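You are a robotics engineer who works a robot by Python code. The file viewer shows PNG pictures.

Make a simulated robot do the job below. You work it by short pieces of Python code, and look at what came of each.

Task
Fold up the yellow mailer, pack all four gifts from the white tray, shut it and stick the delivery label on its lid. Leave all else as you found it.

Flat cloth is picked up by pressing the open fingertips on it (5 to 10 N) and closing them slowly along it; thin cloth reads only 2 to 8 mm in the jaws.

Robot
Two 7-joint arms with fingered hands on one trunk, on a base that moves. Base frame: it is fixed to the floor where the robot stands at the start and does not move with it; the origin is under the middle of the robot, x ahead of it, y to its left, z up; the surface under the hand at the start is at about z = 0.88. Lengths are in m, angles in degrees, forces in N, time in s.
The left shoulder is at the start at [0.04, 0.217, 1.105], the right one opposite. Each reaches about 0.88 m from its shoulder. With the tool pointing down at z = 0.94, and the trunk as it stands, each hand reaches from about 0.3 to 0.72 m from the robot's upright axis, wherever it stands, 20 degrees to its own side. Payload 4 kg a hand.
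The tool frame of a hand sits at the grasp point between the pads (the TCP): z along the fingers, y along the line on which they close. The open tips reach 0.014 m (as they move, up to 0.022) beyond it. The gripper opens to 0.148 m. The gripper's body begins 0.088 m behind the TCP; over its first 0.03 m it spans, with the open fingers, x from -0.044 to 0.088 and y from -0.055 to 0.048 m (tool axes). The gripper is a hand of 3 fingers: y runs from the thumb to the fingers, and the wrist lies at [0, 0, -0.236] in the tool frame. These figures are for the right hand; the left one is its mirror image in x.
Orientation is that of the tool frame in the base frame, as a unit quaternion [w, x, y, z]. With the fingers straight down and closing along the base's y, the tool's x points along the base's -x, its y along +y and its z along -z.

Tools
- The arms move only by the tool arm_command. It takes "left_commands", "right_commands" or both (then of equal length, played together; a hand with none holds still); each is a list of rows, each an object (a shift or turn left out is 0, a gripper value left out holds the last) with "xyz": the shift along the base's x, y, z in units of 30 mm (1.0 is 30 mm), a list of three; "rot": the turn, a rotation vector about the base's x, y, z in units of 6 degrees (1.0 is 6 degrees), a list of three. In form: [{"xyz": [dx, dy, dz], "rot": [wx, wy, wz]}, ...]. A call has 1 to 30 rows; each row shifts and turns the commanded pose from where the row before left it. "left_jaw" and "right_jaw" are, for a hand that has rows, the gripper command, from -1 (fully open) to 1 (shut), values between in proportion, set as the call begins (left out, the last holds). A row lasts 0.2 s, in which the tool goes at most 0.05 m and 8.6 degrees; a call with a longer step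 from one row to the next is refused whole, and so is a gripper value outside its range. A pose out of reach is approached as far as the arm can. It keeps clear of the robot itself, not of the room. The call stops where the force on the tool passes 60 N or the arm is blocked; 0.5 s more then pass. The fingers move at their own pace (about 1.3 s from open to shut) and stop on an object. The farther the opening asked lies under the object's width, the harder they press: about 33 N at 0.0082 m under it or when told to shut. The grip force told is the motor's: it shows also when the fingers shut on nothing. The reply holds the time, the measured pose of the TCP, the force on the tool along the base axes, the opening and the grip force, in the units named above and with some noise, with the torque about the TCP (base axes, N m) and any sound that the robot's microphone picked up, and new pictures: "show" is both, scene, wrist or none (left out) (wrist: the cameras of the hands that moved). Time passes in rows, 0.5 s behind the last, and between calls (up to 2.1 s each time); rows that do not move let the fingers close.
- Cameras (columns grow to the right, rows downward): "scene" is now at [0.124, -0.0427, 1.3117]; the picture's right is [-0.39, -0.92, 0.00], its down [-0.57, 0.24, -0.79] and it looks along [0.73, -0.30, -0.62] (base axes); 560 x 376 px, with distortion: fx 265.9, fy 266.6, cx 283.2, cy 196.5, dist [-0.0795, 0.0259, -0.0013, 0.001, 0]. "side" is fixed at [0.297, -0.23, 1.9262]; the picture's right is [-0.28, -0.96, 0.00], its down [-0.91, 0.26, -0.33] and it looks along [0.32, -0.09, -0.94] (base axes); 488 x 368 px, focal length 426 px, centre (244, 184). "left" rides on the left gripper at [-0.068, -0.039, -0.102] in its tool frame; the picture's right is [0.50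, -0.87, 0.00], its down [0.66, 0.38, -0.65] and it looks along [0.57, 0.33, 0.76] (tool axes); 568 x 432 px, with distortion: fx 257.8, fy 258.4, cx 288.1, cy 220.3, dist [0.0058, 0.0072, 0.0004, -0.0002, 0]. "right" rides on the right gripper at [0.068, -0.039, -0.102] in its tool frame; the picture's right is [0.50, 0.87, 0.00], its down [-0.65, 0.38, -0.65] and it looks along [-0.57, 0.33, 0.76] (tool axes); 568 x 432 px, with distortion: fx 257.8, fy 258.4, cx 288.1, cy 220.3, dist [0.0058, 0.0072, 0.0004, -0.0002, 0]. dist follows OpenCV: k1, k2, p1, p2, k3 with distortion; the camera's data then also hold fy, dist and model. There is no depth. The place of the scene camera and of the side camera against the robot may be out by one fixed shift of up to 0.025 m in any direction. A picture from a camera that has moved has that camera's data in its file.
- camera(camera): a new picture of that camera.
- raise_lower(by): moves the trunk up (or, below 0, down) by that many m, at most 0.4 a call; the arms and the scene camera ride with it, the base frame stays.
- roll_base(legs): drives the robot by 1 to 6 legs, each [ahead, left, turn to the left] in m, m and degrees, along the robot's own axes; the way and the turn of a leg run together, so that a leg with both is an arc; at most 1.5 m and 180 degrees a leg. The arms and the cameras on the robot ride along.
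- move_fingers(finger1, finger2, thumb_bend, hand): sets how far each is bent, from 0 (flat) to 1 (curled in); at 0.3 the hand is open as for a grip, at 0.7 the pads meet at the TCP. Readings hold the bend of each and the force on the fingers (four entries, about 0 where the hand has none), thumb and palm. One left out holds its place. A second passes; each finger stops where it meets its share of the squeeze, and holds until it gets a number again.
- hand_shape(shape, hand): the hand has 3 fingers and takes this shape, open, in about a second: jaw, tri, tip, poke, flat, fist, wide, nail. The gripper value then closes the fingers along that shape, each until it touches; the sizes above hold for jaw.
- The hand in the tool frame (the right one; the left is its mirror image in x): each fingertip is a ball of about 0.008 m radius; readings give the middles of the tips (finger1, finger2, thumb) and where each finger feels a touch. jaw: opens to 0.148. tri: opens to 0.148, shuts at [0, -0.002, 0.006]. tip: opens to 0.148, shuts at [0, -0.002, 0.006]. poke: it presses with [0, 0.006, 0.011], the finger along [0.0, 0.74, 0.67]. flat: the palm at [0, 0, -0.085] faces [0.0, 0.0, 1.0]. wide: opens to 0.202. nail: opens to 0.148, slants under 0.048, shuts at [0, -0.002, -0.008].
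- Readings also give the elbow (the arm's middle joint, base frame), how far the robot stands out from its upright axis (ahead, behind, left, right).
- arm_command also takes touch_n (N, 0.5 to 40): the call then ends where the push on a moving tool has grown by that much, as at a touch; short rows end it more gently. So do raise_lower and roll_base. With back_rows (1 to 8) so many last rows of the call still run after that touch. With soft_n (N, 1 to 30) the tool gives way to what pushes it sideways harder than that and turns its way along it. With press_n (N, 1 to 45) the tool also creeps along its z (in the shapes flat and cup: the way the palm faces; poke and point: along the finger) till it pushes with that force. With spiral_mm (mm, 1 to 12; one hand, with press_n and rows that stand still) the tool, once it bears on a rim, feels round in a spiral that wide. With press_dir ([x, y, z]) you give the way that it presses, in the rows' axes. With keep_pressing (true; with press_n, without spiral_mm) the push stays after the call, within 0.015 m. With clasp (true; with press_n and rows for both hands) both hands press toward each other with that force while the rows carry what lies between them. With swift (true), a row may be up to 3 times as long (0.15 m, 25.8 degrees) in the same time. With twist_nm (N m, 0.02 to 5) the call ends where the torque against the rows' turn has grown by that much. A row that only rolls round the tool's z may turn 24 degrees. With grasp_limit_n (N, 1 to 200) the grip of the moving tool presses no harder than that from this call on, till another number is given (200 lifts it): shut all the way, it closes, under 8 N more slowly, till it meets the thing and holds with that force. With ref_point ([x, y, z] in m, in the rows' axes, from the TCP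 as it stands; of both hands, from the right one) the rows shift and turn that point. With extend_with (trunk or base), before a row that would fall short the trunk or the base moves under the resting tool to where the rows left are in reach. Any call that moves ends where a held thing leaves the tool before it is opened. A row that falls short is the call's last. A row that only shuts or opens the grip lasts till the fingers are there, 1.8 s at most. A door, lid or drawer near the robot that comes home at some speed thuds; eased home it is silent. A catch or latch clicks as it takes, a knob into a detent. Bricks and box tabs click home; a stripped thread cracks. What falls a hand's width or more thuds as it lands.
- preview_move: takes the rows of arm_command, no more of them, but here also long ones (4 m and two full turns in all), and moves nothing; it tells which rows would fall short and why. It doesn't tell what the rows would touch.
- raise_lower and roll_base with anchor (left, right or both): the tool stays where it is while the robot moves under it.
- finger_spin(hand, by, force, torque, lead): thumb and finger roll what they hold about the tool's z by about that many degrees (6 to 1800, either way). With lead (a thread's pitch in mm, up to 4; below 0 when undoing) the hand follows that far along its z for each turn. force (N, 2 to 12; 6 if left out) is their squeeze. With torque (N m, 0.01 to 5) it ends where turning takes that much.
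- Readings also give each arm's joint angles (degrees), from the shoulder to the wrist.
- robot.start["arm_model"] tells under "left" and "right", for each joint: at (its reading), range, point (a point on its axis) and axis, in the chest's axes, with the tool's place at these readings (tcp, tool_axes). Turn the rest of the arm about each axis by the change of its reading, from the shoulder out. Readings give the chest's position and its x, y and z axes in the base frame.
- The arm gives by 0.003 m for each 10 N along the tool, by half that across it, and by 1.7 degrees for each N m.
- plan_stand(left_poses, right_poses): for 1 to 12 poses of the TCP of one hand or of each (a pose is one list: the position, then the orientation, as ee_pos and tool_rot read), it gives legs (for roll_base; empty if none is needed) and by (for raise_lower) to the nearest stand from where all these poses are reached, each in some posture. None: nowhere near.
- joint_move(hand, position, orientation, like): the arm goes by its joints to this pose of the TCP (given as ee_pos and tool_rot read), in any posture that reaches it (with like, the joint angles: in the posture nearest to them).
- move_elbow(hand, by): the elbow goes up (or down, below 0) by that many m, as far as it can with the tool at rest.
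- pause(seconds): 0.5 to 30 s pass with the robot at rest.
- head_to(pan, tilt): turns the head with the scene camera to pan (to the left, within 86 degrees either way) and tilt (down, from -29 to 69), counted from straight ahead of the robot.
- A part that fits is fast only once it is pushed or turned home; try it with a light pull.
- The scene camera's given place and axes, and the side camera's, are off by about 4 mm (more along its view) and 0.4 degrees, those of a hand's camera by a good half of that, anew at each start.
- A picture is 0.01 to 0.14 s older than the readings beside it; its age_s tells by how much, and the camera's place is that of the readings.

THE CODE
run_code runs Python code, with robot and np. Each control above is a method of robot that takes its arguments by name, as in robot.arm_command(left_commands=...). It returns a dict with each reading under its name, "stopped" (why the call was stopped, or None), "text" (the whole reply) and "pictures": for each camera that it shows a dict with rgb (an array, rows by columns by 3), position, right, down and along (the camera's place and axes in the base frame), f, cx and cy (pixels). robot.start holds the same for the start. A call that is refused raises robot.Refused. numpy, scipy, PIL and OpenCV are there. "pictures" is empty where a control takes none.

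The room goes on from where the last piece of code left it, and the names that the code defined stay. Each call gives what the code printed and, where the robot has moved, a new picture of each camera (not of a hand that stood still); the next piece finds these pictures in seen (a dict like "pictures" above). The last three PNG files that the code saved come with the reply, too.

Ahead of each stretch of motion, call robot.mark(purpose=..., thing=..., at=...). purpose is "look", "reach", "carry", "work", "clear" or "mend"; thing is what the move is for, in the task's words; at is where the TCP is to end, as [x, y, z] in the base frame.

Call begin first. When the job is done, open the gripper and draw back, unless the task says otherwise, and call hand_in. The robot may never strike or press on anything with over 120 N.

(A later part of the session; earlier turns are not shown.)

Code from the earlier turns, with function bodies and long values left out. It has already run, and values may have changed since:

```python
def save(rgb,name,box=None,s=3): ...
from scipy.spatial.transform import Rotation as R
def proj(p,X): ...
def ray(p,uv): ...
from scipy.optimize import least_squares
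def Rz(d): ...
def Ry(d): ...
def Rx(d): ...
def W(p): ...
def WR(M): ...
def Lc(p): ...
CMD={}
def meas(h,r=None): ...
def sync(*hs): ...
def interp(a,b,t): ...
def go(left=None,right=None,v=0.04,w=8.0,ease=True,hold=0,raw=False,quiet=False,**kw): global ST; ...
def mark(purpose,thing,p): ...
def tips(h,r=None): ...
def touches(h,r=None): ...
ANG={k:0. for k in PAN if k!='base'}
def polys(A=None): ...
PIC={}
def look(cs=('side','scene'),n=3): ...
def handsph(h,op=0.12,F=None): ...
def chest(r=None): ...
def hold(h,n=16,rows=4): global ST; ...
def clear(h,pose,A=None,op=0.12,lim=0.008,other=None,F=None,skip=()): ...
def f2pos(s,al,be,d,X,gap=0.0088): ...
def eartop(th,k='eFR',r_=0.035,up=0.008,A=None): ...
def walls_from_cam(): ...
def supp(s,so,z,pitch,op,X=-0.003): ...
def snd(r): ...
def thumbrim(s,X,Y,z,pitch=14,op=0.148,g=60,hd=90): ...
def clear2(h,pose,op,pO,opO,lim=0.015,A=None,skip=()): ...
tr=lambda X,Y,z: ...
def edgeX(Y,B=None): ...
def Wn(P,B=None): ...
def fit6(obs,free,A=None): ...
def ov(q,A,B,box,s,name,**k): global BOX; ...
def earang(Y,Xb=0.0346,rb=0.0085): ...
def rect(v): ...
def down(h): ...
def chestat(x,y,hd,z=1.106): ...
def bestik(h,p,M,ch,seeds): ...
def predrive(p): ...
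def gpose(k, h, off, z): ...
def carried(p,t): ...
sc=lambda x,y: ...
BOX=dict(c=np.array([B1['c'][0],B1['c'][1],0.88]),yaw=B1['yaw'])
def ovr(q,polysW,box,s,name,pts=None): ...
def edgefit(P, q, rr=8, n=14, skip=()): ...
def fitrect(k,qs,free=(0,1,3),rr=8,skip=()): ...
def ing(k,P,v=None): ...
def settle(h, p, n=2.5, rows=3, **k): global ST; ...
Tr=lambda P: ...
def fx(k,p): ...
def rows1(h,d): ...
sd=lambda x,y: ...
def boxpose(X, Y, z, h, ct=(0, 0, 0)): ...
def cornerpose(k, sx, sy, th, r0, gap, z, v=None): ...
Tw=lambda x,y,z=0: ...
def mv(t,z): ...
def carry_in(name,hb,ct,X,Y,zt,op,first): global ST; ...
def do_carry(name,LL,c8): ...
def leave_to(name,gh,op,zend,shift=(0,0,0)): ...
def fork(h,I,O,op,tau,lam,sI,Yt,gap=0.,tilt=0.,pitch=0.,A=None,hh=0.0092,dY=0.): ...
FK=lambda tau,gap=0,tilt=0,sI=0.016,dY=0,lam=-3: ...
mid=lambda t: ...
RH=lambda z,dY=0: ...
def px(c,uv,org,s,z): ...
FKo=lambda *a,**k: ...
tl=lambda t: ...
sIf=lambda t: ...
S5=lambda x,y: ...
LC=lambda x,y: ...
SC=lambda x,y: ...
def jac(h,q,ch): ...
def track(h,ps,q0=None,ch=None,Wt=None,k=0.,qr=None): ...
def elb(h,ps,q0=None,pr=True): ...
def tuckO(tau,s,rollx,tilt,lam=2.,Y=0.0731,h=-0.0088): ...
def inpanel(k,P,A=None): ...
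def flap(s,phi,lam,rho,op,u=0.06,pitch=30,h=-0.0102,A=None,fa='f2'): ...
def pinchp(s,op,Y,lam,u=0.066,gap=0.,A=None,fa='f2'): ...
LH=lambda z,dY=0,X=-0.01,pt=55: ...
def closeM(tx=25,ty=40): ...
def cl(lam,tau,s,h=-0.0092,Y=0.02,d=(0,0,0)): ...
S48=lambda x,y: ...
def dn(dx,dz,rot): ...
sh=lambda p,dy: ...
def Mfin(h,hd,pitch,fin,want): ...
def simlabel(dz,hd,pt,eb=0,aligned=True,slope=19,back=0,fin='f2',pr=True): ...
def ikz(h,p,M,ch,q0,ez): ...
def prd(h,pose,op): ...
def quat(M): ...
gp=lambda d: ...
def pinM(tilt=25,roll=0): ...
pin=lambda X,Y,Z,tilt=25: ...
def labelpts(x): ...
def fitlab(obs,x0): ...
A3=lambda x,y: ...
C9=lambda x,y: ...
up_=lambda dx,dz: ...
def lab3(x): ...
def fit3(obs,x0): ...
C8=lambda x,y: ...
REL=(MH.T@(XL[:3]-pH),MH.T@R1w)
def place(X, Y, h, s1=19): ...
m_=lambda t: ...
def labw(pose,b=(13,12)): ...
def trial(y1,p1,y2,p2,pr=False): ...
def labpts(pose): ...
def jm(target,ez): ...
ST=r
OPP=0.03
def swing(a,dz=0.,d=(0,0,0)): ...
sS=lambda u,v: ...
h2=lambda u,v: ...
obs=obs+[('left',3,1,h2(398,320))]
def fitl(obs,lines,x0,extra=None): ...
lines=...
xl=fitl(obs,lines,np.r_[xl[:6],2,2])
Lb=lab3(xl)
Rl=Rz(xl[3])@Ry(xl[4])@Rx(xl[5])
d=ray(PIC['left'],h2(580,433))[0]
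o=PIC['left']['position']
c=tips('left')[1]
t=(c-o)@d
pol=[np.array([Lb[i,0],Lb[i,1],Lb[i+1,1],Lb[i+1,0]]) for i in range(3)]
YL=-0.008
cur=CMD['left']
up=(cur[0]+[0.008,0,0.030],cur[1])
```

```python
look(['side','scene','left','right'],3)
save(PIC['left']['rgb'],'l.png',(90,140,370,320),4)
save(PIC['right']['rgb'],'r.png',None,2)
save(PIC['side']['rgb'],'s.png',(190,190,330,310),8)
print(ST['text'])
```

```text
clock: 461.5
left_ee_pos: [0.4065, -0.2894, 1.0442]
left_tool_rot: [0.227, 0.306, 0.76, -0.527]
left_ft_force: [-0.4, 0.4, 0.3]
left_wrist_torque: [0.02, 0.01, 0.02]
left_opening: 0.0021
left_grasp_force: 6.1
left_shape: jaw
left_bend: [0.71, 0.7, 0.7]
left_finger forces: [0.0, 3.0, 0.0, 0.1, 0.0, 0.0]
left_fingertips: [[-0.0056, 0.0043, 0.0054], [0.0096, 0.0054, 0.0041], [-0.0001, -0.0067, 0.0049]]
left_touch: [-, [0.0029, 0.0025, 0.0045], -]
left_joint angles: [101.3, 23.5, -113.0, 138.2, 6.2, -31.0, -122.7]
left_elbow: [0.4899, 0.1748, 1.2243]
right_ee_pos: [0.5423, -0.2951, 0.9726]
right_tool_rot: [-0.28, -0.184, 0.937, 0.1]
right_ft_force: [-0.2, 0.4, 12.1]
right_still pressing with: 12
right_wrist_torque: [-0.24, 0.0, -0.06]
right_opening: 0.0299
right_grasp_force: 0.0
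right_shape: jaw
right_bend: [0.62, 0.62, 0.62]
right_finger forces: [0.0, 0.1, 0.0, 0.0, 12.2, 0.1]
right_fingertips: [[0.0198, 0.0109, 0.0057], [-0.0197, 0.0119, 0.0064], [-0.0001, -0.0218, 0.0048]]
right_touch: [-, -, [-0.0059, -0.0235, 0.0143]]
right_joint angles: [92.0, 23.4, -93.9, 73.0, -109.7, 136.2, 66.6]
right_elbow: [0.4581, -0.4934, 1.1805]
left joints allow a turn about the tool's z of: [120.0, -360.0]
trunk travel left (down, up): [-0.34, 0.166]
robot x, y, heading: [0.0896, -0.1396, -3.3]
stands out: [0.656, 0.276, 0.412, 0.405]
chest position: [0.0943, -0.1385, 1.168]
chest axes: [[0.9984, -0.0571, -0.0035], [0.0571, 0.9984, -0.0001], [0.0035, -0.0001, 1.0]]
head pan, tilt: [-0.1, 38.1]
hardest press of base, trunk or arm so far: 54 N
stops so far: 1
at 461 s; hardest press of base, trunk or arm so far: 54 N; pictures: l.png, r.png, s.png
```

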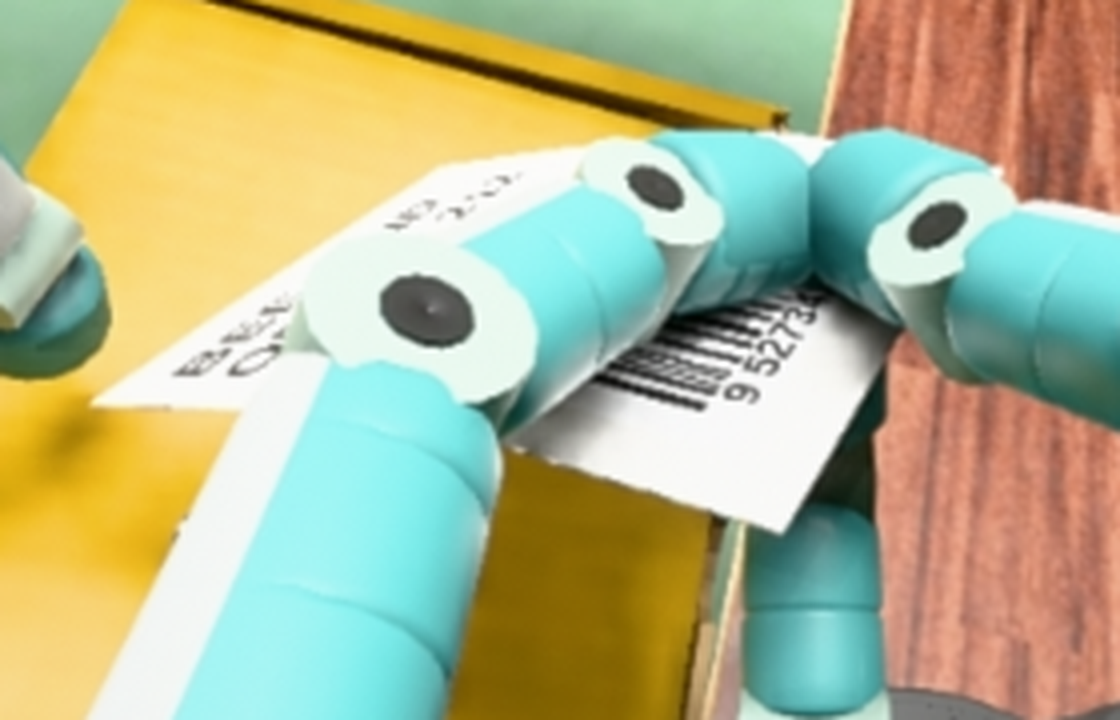

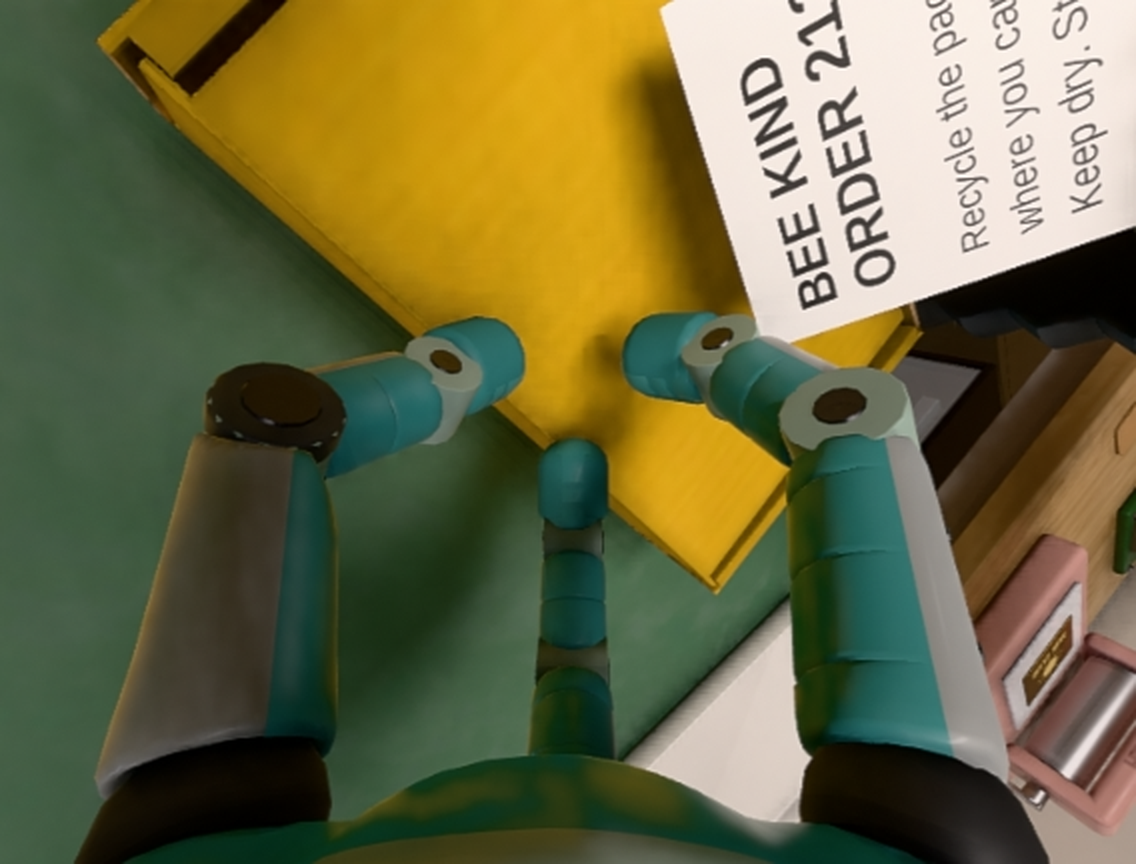

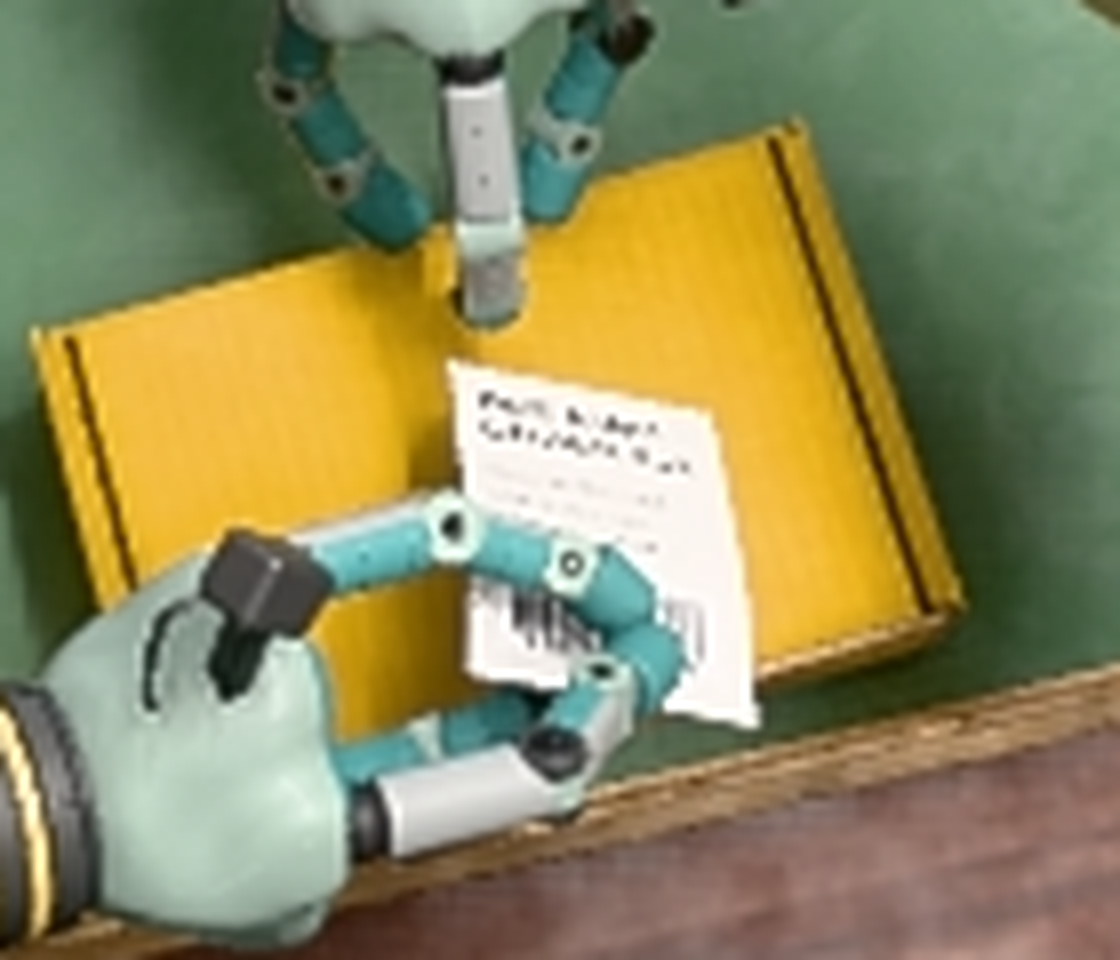

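```python
s8=lambda u,v:np.array([190+u/8-0.5,190+v/8-0.5]); l4=lambda u,v:np.array([90+u/4-0.5,140+v/4-0.5])
obs=[('side',3,0,s8(447,358)),('side',3,1,s8(711,413)),('side',0,0,s8(467,678)),('side',0,1,s8(760,728)),('left',3,0,l4(86,405)),('left',3,1,l4(438,166)),('left',0,0,l4(782,534)),('left',0,1,l4(1004,168)),('right',3,1,h2(661,9))]
lines=[('left',(0,0),(1,0),l4(650,491)),('left',(2,0),(3,0),l4(200,409)),('right',(3,0),(3,1),h2(750,305)),('right',(2,0),(3,0),h2(850,321)),('right',(1,0),(2,0),h2(1000,272))]
pL=meas('left'); Rr=pL[1]@REL[1]; p=pL[0]+pL[1]@REL[0]; e=R.from_matrix(Rr).as_euler('ZYX',degrees=True); print('rigid',p.round(4),e.round(1))
xl=fitl(obs,lines,np.r_[p,e,10,5]); Lb=lab3(xl); print(Lc(Lb.reshape(-1,3)).round(4))
Rl=Rz(xl[3])@Ry(xl[4])@Rx(xl[5]); print('tips in label frame',((tips('left')-xl[:3])@Rl).round(4))
pol=[np.array([Lb[i,0],Lb[i,1],Lb[i+1,1],Lb[i+1,0]]) for i in range(3)]
ovr(PIC['left'],pol,(90,140,370,320),4,'o2.png',pts=tips('left')); ovr(PIC['right'],pol,None,2,'o3.png'); ovr(PIC['side'],pol,(190,190,330,310),8,'o1.png')
```

```text
rigid [ 0.3928 -0.2878  1.0432] [-28.8  22.7  -0.1]
[  0.393   -0.2876   1.0455 -16.2157  26.8138  17.2296  11.426    3.4531] res [-0.6, 1.6, -0.5, 1.2, -0.4, 1.2, -0.4, 1.4, -1.0, 0.6, 0.0, 0.9, -0.2, -0.7, -0.4, -0.1, -2.0, -2.0, 0.1, 0.5, -0.7, 1.4, 0.4]
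[[-0.0687  0.0287  0.1757]
 [-0.0987 -0.0401  0.1552]
 [-0.0354  0.0194  0.1583]
 [-0.0655 -0.0494  0.1377]
 [-0.0053  0.0134  0.1346]
 [-0.0354 -0.0555  0.114 ]
 [ 0.0235  0.0084  0.1092]
 [-0.0065 -0.0605  0.0887]]
tips in label frame [[ 0.0204  0.0014  0.0078]
 [ 0.0153 -0.001  -0.0064]
 [ 0.009  -0.0032  0.0076]]
at 461 s; hardest press of base, trunk or arm so far: 54 N; pictures: o2.png, o3.png, o1.png
```

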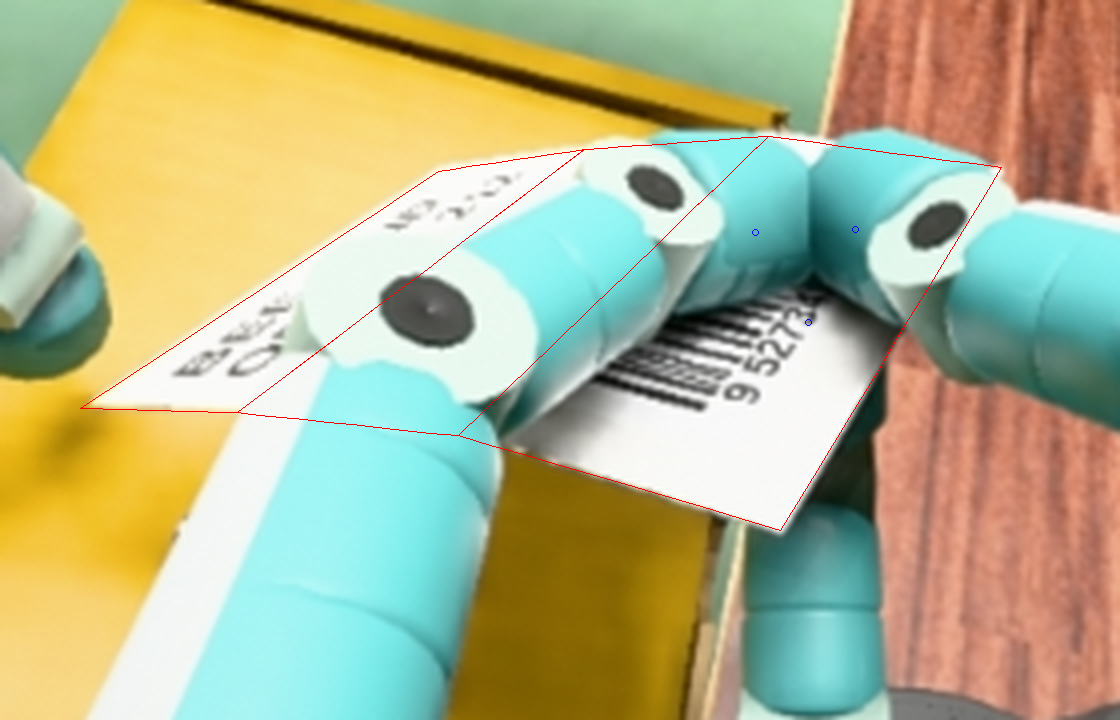

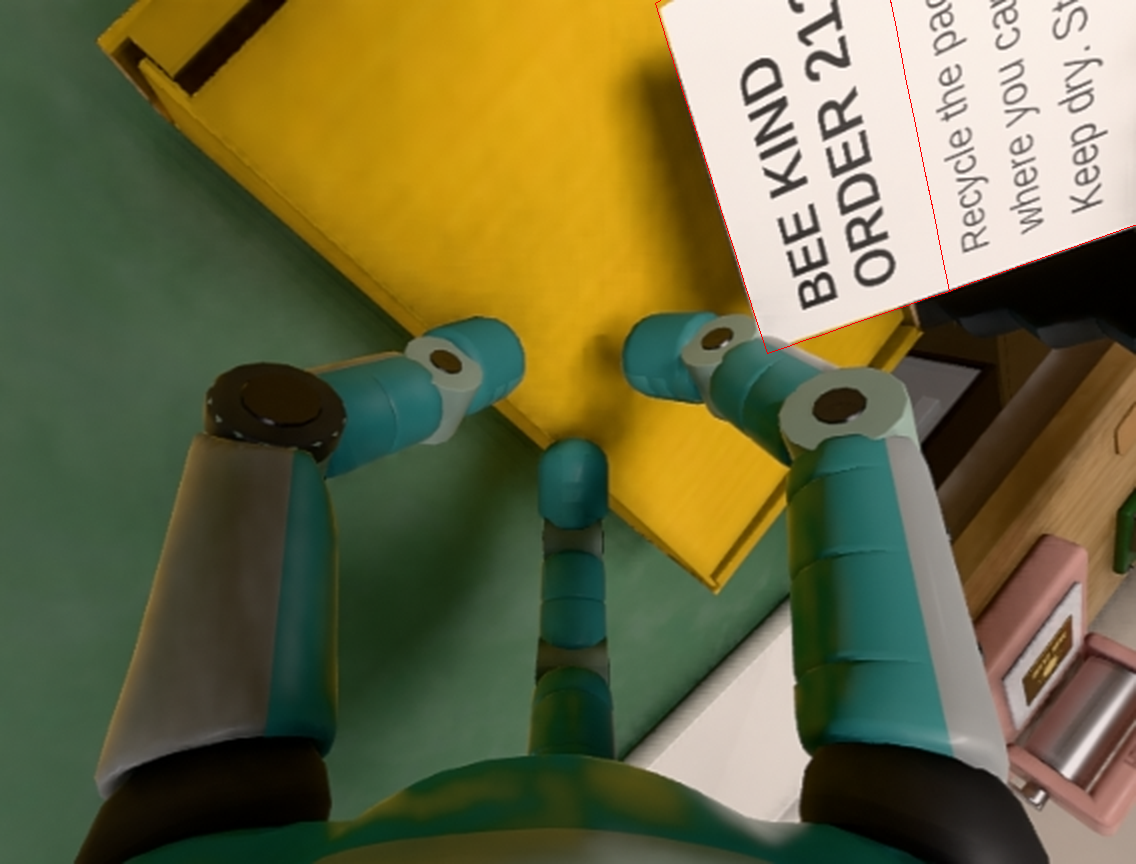

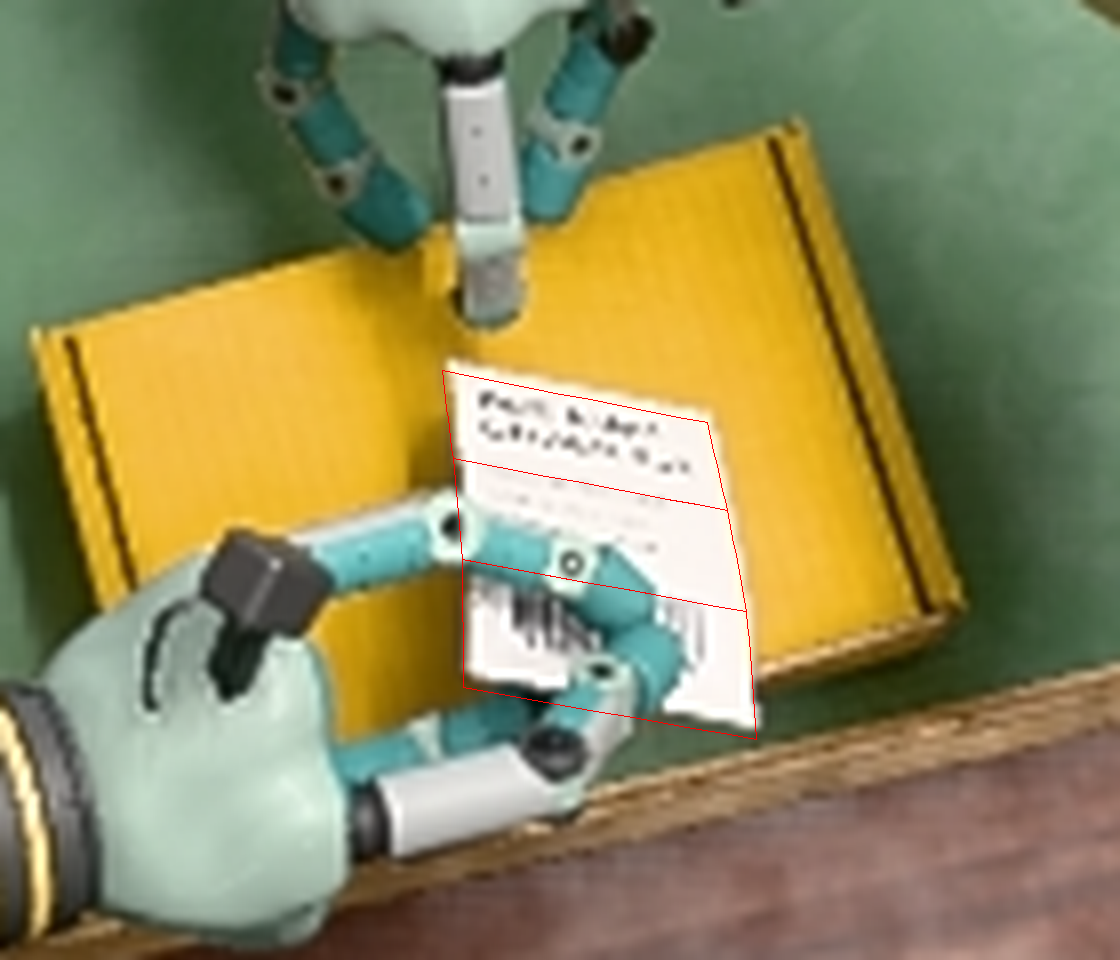

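```python
pL=meas('left'); REL_old=REL
REL=((xl[:3]-pL[0])@pL[1], pL[1].T@Rl); print(REL)
PX=0.0153
def place2(X,Y,h,s1,roll=0,yaw=0):
    Rw=WR(Rz(yaw)@Ry(s1)@Rx(roll)); M=Rw@REL[1].T; pn=W((X,Y,0.0705+h))-Rw@[PX,0,0]; return (pn-M@REL[0],M)
sync('left'); cur=CMD['left']
for X,h_,s1,ro in [(-0.030,0.043,15,0),(-0.030,0.046,15,5),(-0.026,0.051,20,0),(-0.021,0.058,25,0),(-0.0285,0.036,35,0),(-0.0285,0.036,35,6),(-0.0285,0.036,30,10),(-0.025,0.040,35,4),(-0.055,0.055,35,6)]:
    p=place2(X,YL,h_,s1,ro); print((X,h_,s1,ro),Lc(p[0]).round(3),'z',(p[1][:,2]@Rz(BOX['yaw'])).round(2)); elb('left',[interp(cur,p,t) for t in np.linspace(0,1,12)]); print('   ',clear('left',p,None,0.018,0.012), Lc(labw(p,(11.4,3.5))[3]).round(3).tolist())
```

```text
(array([ 0.0091, -0.0099, -0.0024]), array([[-0.3636, -0.2582, -0.8951],
       [ 0.8377,  0.3298, -0.4354],
       [ 0.4076, -0.9081,  0.0963]]))
(-0.03, 0.043, 15, 0) [-0.032 -0.005  0.118] z [ 0.42 -0.91 -0.01]
left elbow min z 1.031 end [0.466 0.18  1.031] wrist min z 1.001 q end [68, 24, -108, 137, -17, -64, -120] limit margin 4 j 4 min|q6| 30
    {'f2p-front': 5, 'f2m-front': 10, 'palm-front': 1, 'f2p-lid': -2, 'f2m-lid': -3, 'palm-lid': 3, 'f2p-tuck': 2, 'f2m-tuck': 5, 'palm-tuck': 3, 'palm-rimL': 12, 'palm-innL': 12, 'palm-dustL': 12} [[0.061, 0.031, 0.071], [0.061, -0.047, 0.071]]
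(-0.03, 0.046, 15, 5) [-0.032 -0.005  0.121] z [ 0.4  -0.91 -0.09]
left elbow min z 1.065 end [0.48  0.174 1.065] wrist min z 1.023 q end [74, 23, -110, 138, -9, -65, -121] limit margin 3 j 4 min|q6| 30
    {'palm-front': 12, 'f2p-lid': 5, 'f2m-lid': 3, 'f2p-tuck': 9, 'f2m-tuck': 9} [[0.062, 0.032, 0.077], [0.06, -0.045, 0.071]]
(-0.026, 0.051, 20, 0) [-0.027 -0.005  0.126] z [ 0.42 -0.91 -0.05]
left elbow min z 1.044 end [0.471 0.18  1.044] wrist min z 1.018 q end [70, 24, -107, 138, -11, -64, -118] limit margin 4 j 4 min|q6| 30
    {'f2p-lid': 9, 'f2m-lid': 7} [[0.061, 0.031, 0.071], [0.061, -0.047, 0.071]]
(-0.021, 0.058, 25, 0) [-0.022 -0.005  0.133] z [ 0.41 -0.91 -0.08]
left elbow min z 1.059 end [0.476 0.181 1.059] wrist min z 1.033 q end [73, 24, -105, 138, -6, -63, -115] limit margin 4 j 4 min|q6| 30
    {} [[0.061, 0.031, 0.071], [0.061, -0.047, 0.071]]
(-0.0285, 0.036, 35, 0) [-0.028 -0.005  0.111] z [ 0.39 -0.91 -0.15]
left elbow min z 1.050 end [0.473 0.182 1.05 ] wrist min z 1.028 q end [71, 24, -105, 138, -2, -61, -111] limit margin 4 j 4 min|q6| 30
    {'f2p-front': 5, 'f2m-front': 4, 'f2p-lid': 3, 'f2m-lid': 0, 'f2d-lid': 10, 'f2p-tuck': 3, 'f2m-tuck': 1} [[0.042, 0.031, 0.035], [0.042, -0.047, 0.035]]
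(-0.0285, 0.036, 35, 6) [-0.028 -0.005  0.112] z [ 0.33 -0.91 -0.23]
left elbow min z 1.090 end [0.485 0.18  1.09 ] wrist min z 1.047 q end [78, 24, -107, 138, 4, -57, -112] limit margin 5 j 4 min|q6| 30
    {'f2p-front': 10, 'f2m-front': 8, 'f2p-lid': 7, 'f2m-lid': 4, 'f2d-lid': 12, 'f2p-tuck': 8, 'f2m-tuck': 5} [[0.045, 0.033, 0.039], [0.04, -0.045, 0.032]]
(-0.0285, 0.036, 30, 10) [-0.029 -0.005  0.112] z [ 0.32 -0.91 -0.26]
left elbow min z 1.111 end [0.49  0.175 1.111] wrist min z 1.053 q end [82, 23, -110, 138, 4, -57, -115] limit margin 5 j 4 min|q6| 30
    {'f2p-front': 12, 'f2m-front': 10, 'f2p-lid': 7, 'f2m-lid': 4, 'f2d-lid': 11, 'f2p-tuck': 9, 'f2m-tuck': 7} [[0.052, 0.033, 0.048], [0.045, -0.043, 0.036]]
(-0.025, 0.04, 35, 4) [-0.025 -0.005  0.116] z [ 0.35 -0.91 -0.21]
left elbow min z 1.082 end [0.482 0.182 1.082] wrist min z 1.044 q end [77, 24, -106, 138, 3, -58, -111] limit margin 5 j 4 min|q6| 30
    {'f2m-front': 12, 'f2p-lid': 10, 'f2m-lid': 7, 'f2p-tuck': 11, 'f2m-tuck': 9} [[0.047, 0.032, 0.042], [0.044, -0.046, 0.037]]
(-0.055, 0.055, 35, 6) [-0.055 -0.005  0.131] z [ 0.33 -0.91 -0.23]
left elbow min z 1.099 end [0.491 0.165 1.099] wrist min z 1.066 q end [80, 22, -107, 143, 9, -67, -109] limit margin 0 j 4 min|q6| 30
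    {} [[0.018, 0.033, 0.058], [0.014, -0.045, 0.051]]
at 461 s; hardest press of base, trunk or arm so far: 54 N; pictures: none, as the robot has not moved
```

```python
sync()
P0=place2(-0.024,YL,0.064,22,1); P1=place2(-0.024,YL,0.054,22,1); P2=place2(-0.028,YL,0.047,29,3); P3=place2(-0.0245,YL,0.039,34,5)
print(Lc(labw(P1,(11.4,3.5)).reshape(-1,3)).round(3).tolist())
Rh=pin(0.074,YL,0.112,35); Rp=pin(0.037,YL,0.080,35); Rm1=pin(0.052,YL,0.105,35)
def labclear(Lw,pose,op,h='right'):
    nm,C,rad=handsph(h,op); X=C@pose[1].T+pose[0]; P=np.array([(1-u)*((1-t)*Lw[i,0]+t*Lw[i+1,0])+u*((1-t)*Lw[i,1]+t*Lw[i+1,1]) for i in range(3) for t in np.linspace(0,1,12) for u in np.linspace(0,1,20)])
    D=np.linalg.norm(X[:,None]-P[None],axis=2).min(1)-rad; return nm[D.argmin()],int(round(D.min()*1000))
for nm_,pl,op in (('P0',P0,0.002),('P1',P1,0.002),('P3',P3,0.01)):
    print(nm_,clear2('right',Rh,OPP,pl,op),labclear(labw(pl,(11.4,3.5)),Rh,OPP))
for pr in (Rm1,Rp): print(clear2('right',pr,OPP,P3,0.011), clear2('right',pr,OPP,P3,0.002))
print(clear('left',P3,None,0.011,0.012))
cR=CMD['right']; print(Lc(cR[0]),Lc(Rh[0]),np.degrees(R.from_matrix(cR[1]@Rh[1].T).magnitude()))
elb('right',[interp(cR,Rh,t) for t in np.linspace(0,1,5)]+[interp(Rh,Rp,t) for t in np.linspace(0,1,5)]);
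```

```text
[[-0.038, 0.031, 0.131], [-0.038, -0.047, 0.13], [-0.002, 0.031, 0.116], [-0.003, -0.047, 0.115], [0.03, 0.031, 0.095], [0.03, -0.047, 0.094], [0.061, 0.031, 0.072], [0.061, -0.047, 0.071]]
P0 {'f1d-other f1d': 44} ('f1T', 24)
P1 {'f1d-other f1d': 43} ('f1T', 32)
P3 {'f1T-other f1d': 41} ('f1T', 53)
{'f1T-other f1d': 18} {'f1T-other f1d': 21}
{'f2d-lid': 4, 'f2T-lid': 3, 'thd-lid': 4, 'thT-lid': 3, 'f1d-other f1d': 4} {'f2d-lid': 4, 'f2T-lid': 3, 'thd-lid': 4, 'thT-lid': 3, 'f1d-other f1d': 7}
{'f2p-lid': 10, 'f2m-lid': 7, 'f2p-tuck': 12, 'f2m-tuck': 10}
[ 0.0656 -0.0116  0.0926] [ 0.068  -0.008   0.1235] 7.341757547763216
right elbow min z 1.178 end [ 0.455 -0.499  1.178] wrist min z 1.165 q end [92, 24, -94, 82, -110, 136, 67] limit margin 22 j 6 min|q6| 136
at 461 s; hardest press of base, trunk or arm so far: 54 N; pictures: none, as the robot has not moved
```

```python
sync(); cL=CMD['left']; cR=CMD['right']; n=10
ss=lambda t:(lambda u:u*u*(3-2*u))(np.clip(t,0,1))
Lp=[interp(cL,P0,ss((i-0.5)/(n-0.5))) for i in range(1,n+1)]
Rq=[(interp(cR,Rh,ss(i/5))[0],interp(cR,Rh,ss((i-1.5)/4))[1]) for i in range(1,n+1)]
print([ (labclear(labw(a,(11.4,3.5)),b,OPP)[1], int(1000*(Lc(labw(a,(11.4,3.5)).reshape(-1,3))[:,2].min()-0.0705))) for a,b in zip(Lp,Rq)])
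mark('carry','delivery label',P0[0])
r=go(left=Lp,right=Rq,raw=True)
look(['side','left','right'],3)
Lw=labw(meas('left'),(11.4,3.5)); pol=[np.array([Lw[i,0],Lw[i,1],Lw[i+1,1],Lw[i+1,0]]) for i in range(3)]+[Wn(polys(ANG)['lid'])]
ovr(PIC['left'],pol,(60,120,400,340),3.3,'o2.png'); ovr(PIC['right'],pol,None,2,'o3.png'); ovr(PIC['side'],pol,(190,190,330,310),8,'o1.png')
```

```text
[(17, 18), (17, 17), (20, 16), (26, 15), (28, 14), (26, 13), (25, 12), (25, 11), (24, 10), (24, 10)]
t 463.8 stopped: None
  left L [-0.0235 -0.0064  0.1383] err [ 1.4 -1.8 -1.1] 0.2deg F [-0.5, 0.7, 0.0] ff [0.1, 3.1, 0.0, 0.1, 0.0, 0.1] op 0.0021 q [74, 24, -106, 140, -5, -65, -116]
  right L [ 0.0689 -0.0075  0.1176] err [ 0.9  0.5 -5.9] 0.3deg F [0.0, -1.4, -0.5] ff [0.0, 0.1, 0.0, 0.1, 0.0, 0.1] op 0.0287 q [97, 20, -99, 71, -109, 140, 57]
  > left_touch: [-, [0.0032, 0.0018, 0.0056], -]
  > left joints allow a turn about the tool's z of: [120.0, -220.0]
  > right joints allow a turn about the tool's z of: [130.0, -230.0]
  > hardest press of base, trunk or arm so far: 54 N
  > stops so far: 1
at 464 s; hardest press of base, trunk or arm so far: 54 N; pictures: scene, right, left, side, o2.png, o3.png, o1.png
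```

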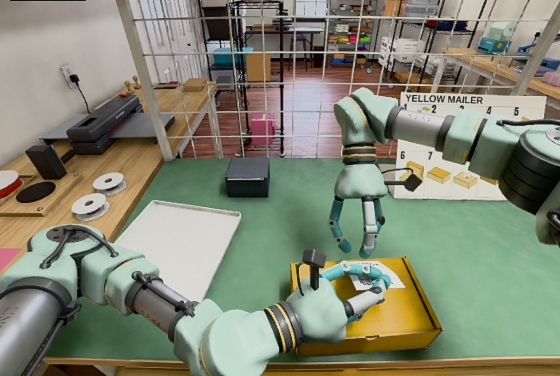

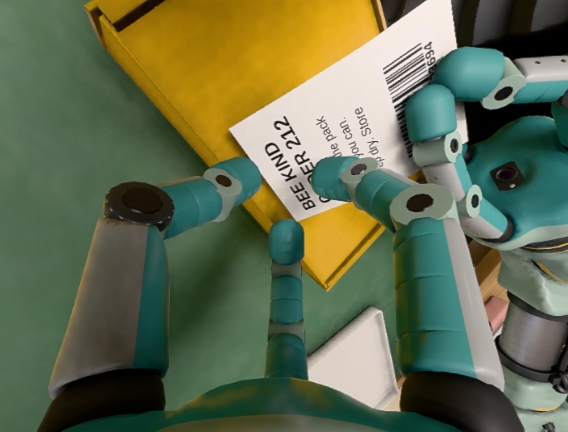

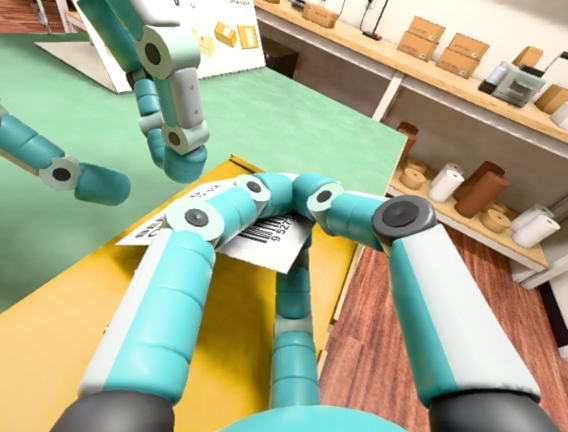

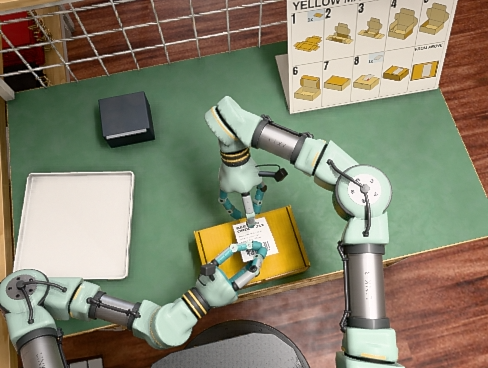

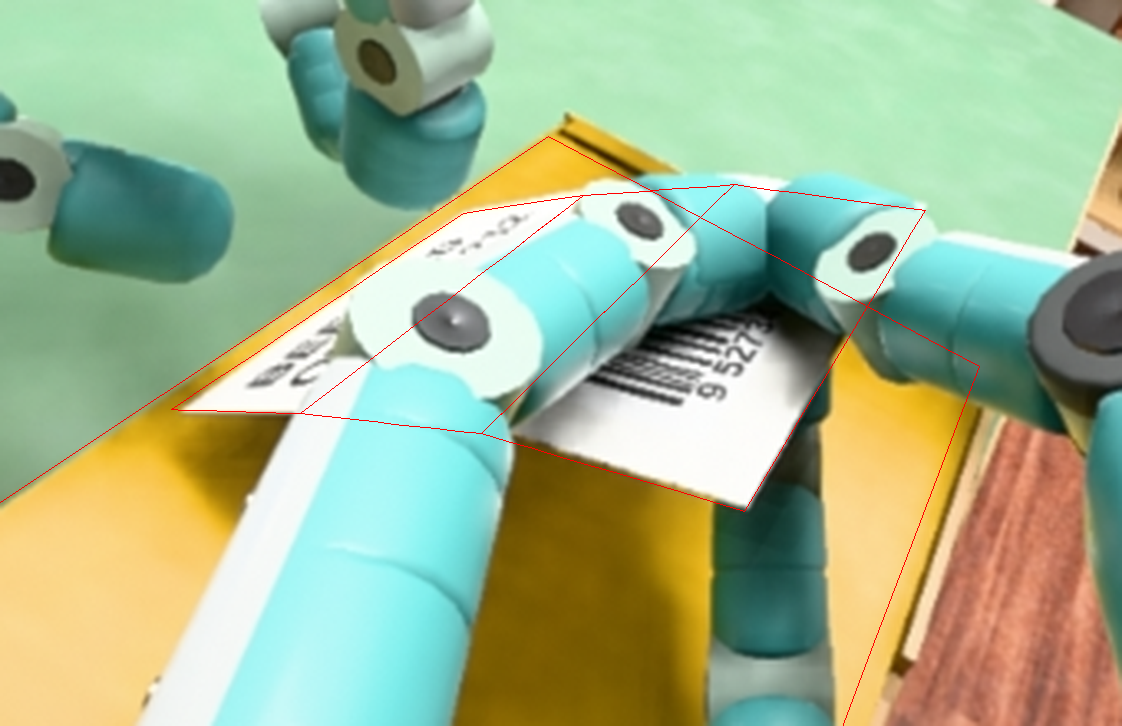

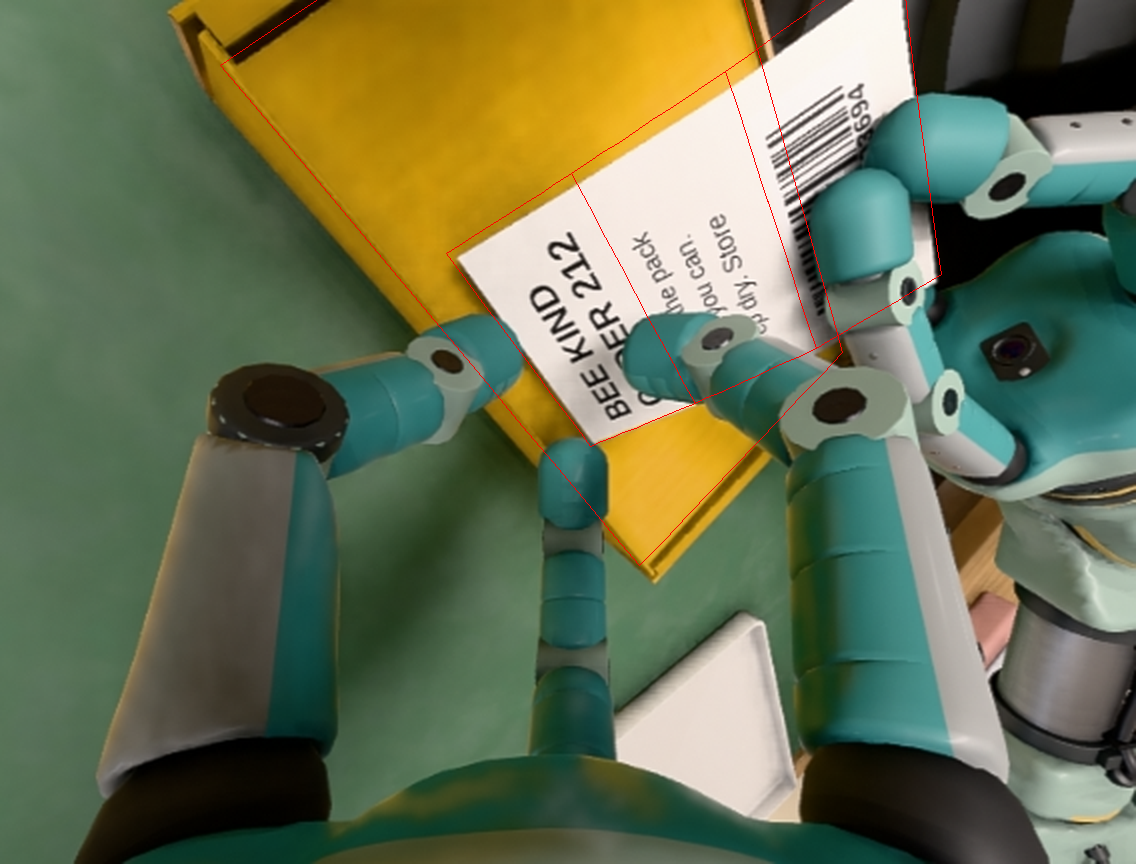

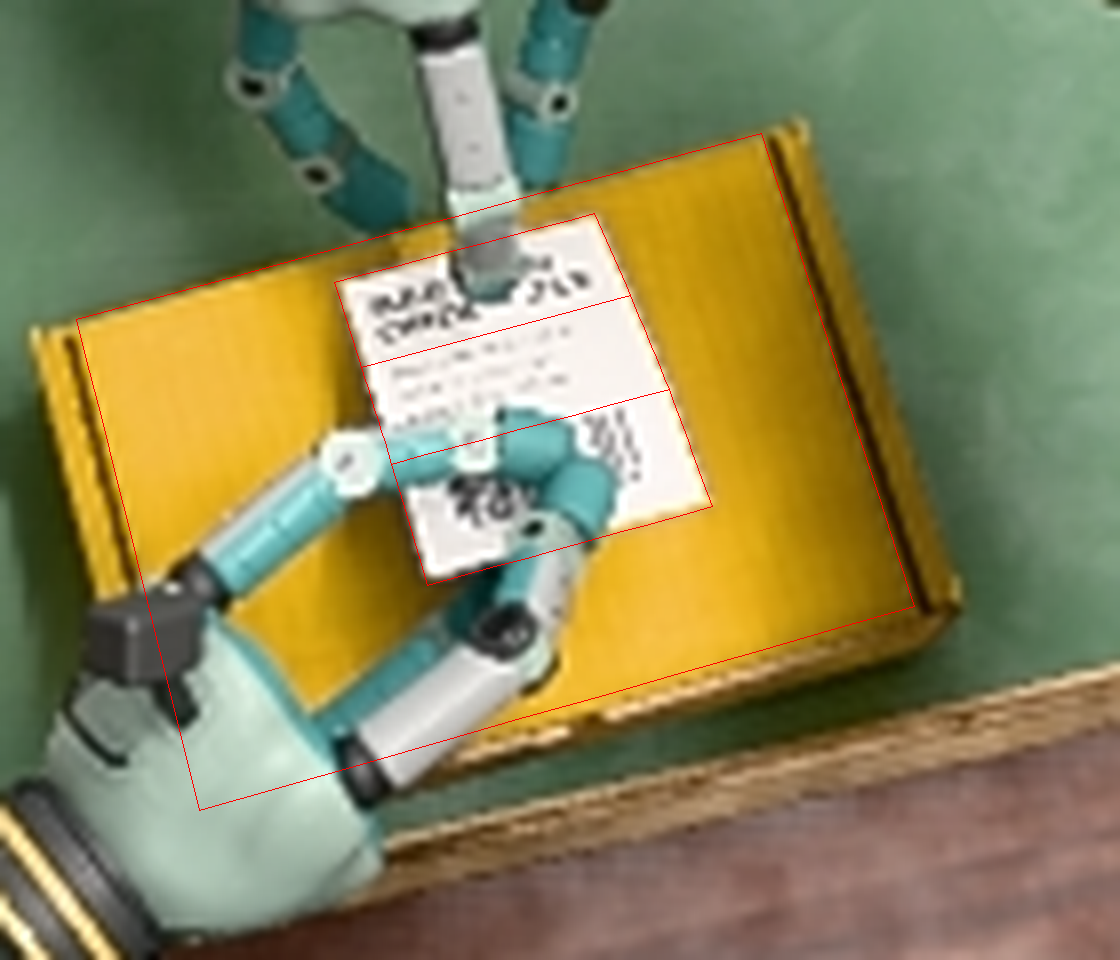

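```python
sync(); cL=CMD['left']; cR=CMD['right']
Lp=[interp(cL,P1,t) for t in (0.3,0.7,1)]+[interp(P1,P2,t) for t in (0.5,1)]+[interp(P2,P3,t) for t in (0.4,0.8,1)]
Rm1=pin(0.045,YL,0.096,35)
Rq=[interp(cR,Rm1,ss((i-2)/6)) for i in range(1,9)]
print([min(clear2('right',b,OPP,a,0.002).values()) for a,b in zip(Lp,Rq)])
mark('carry','delivery label',P3[0])
r=go(left=Lp,right=Rq,raw=True)
look(['side','left','right'],3)
save(PIC['left']['rgb'],'l.png',(60,120,400,340),3.3); save(PIC['right']['rgb'],'r.png',None,2); save(PIC['side']['rgb'],'s.png',(190,190,330,310),8)
```

```text
[43, 44, 42, 38, 32, 23, 17, 14]
t 465.7 stopped: None
  left L [-0.0249 -0.0048  0.1156] err [-0.5  0.2  0.9] 0.2deg F [-0.1, -0.1, 0.5] ff [0.0, 3.0, 0.1, 0.0, 0.0, 0.0] op 0.0021 q [77, 24, -106, 139, 4, -59, -113]
  right L [ 0.0387 -0.0086  0.1079] err [-0.3 -0.6  0.4] 0.3deg F [-0.6, -0.3, 0.2] ff [0.1, 0.1, 0.0, 0.0, 0.0, 0.0] op 0.0287 q [94, 24, -94, 81, -109, 137, 66]
  > left_touch: [-, [0.0022, 0.0024, 0.0048], -]
  > left joints allow a turn about the tool's z of: [120.0, -240.0]
  > right joints allow a turn about the tool's z of: [120.0, -240.0]
  > hardest press of base, trunk or arm so far: 54 N
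  > stops so far: 1
at 466 s; hardest press of base, trunk or arm so far: 54 N; pictures: scene, right, left, side, l.png, r.png, s.png
```

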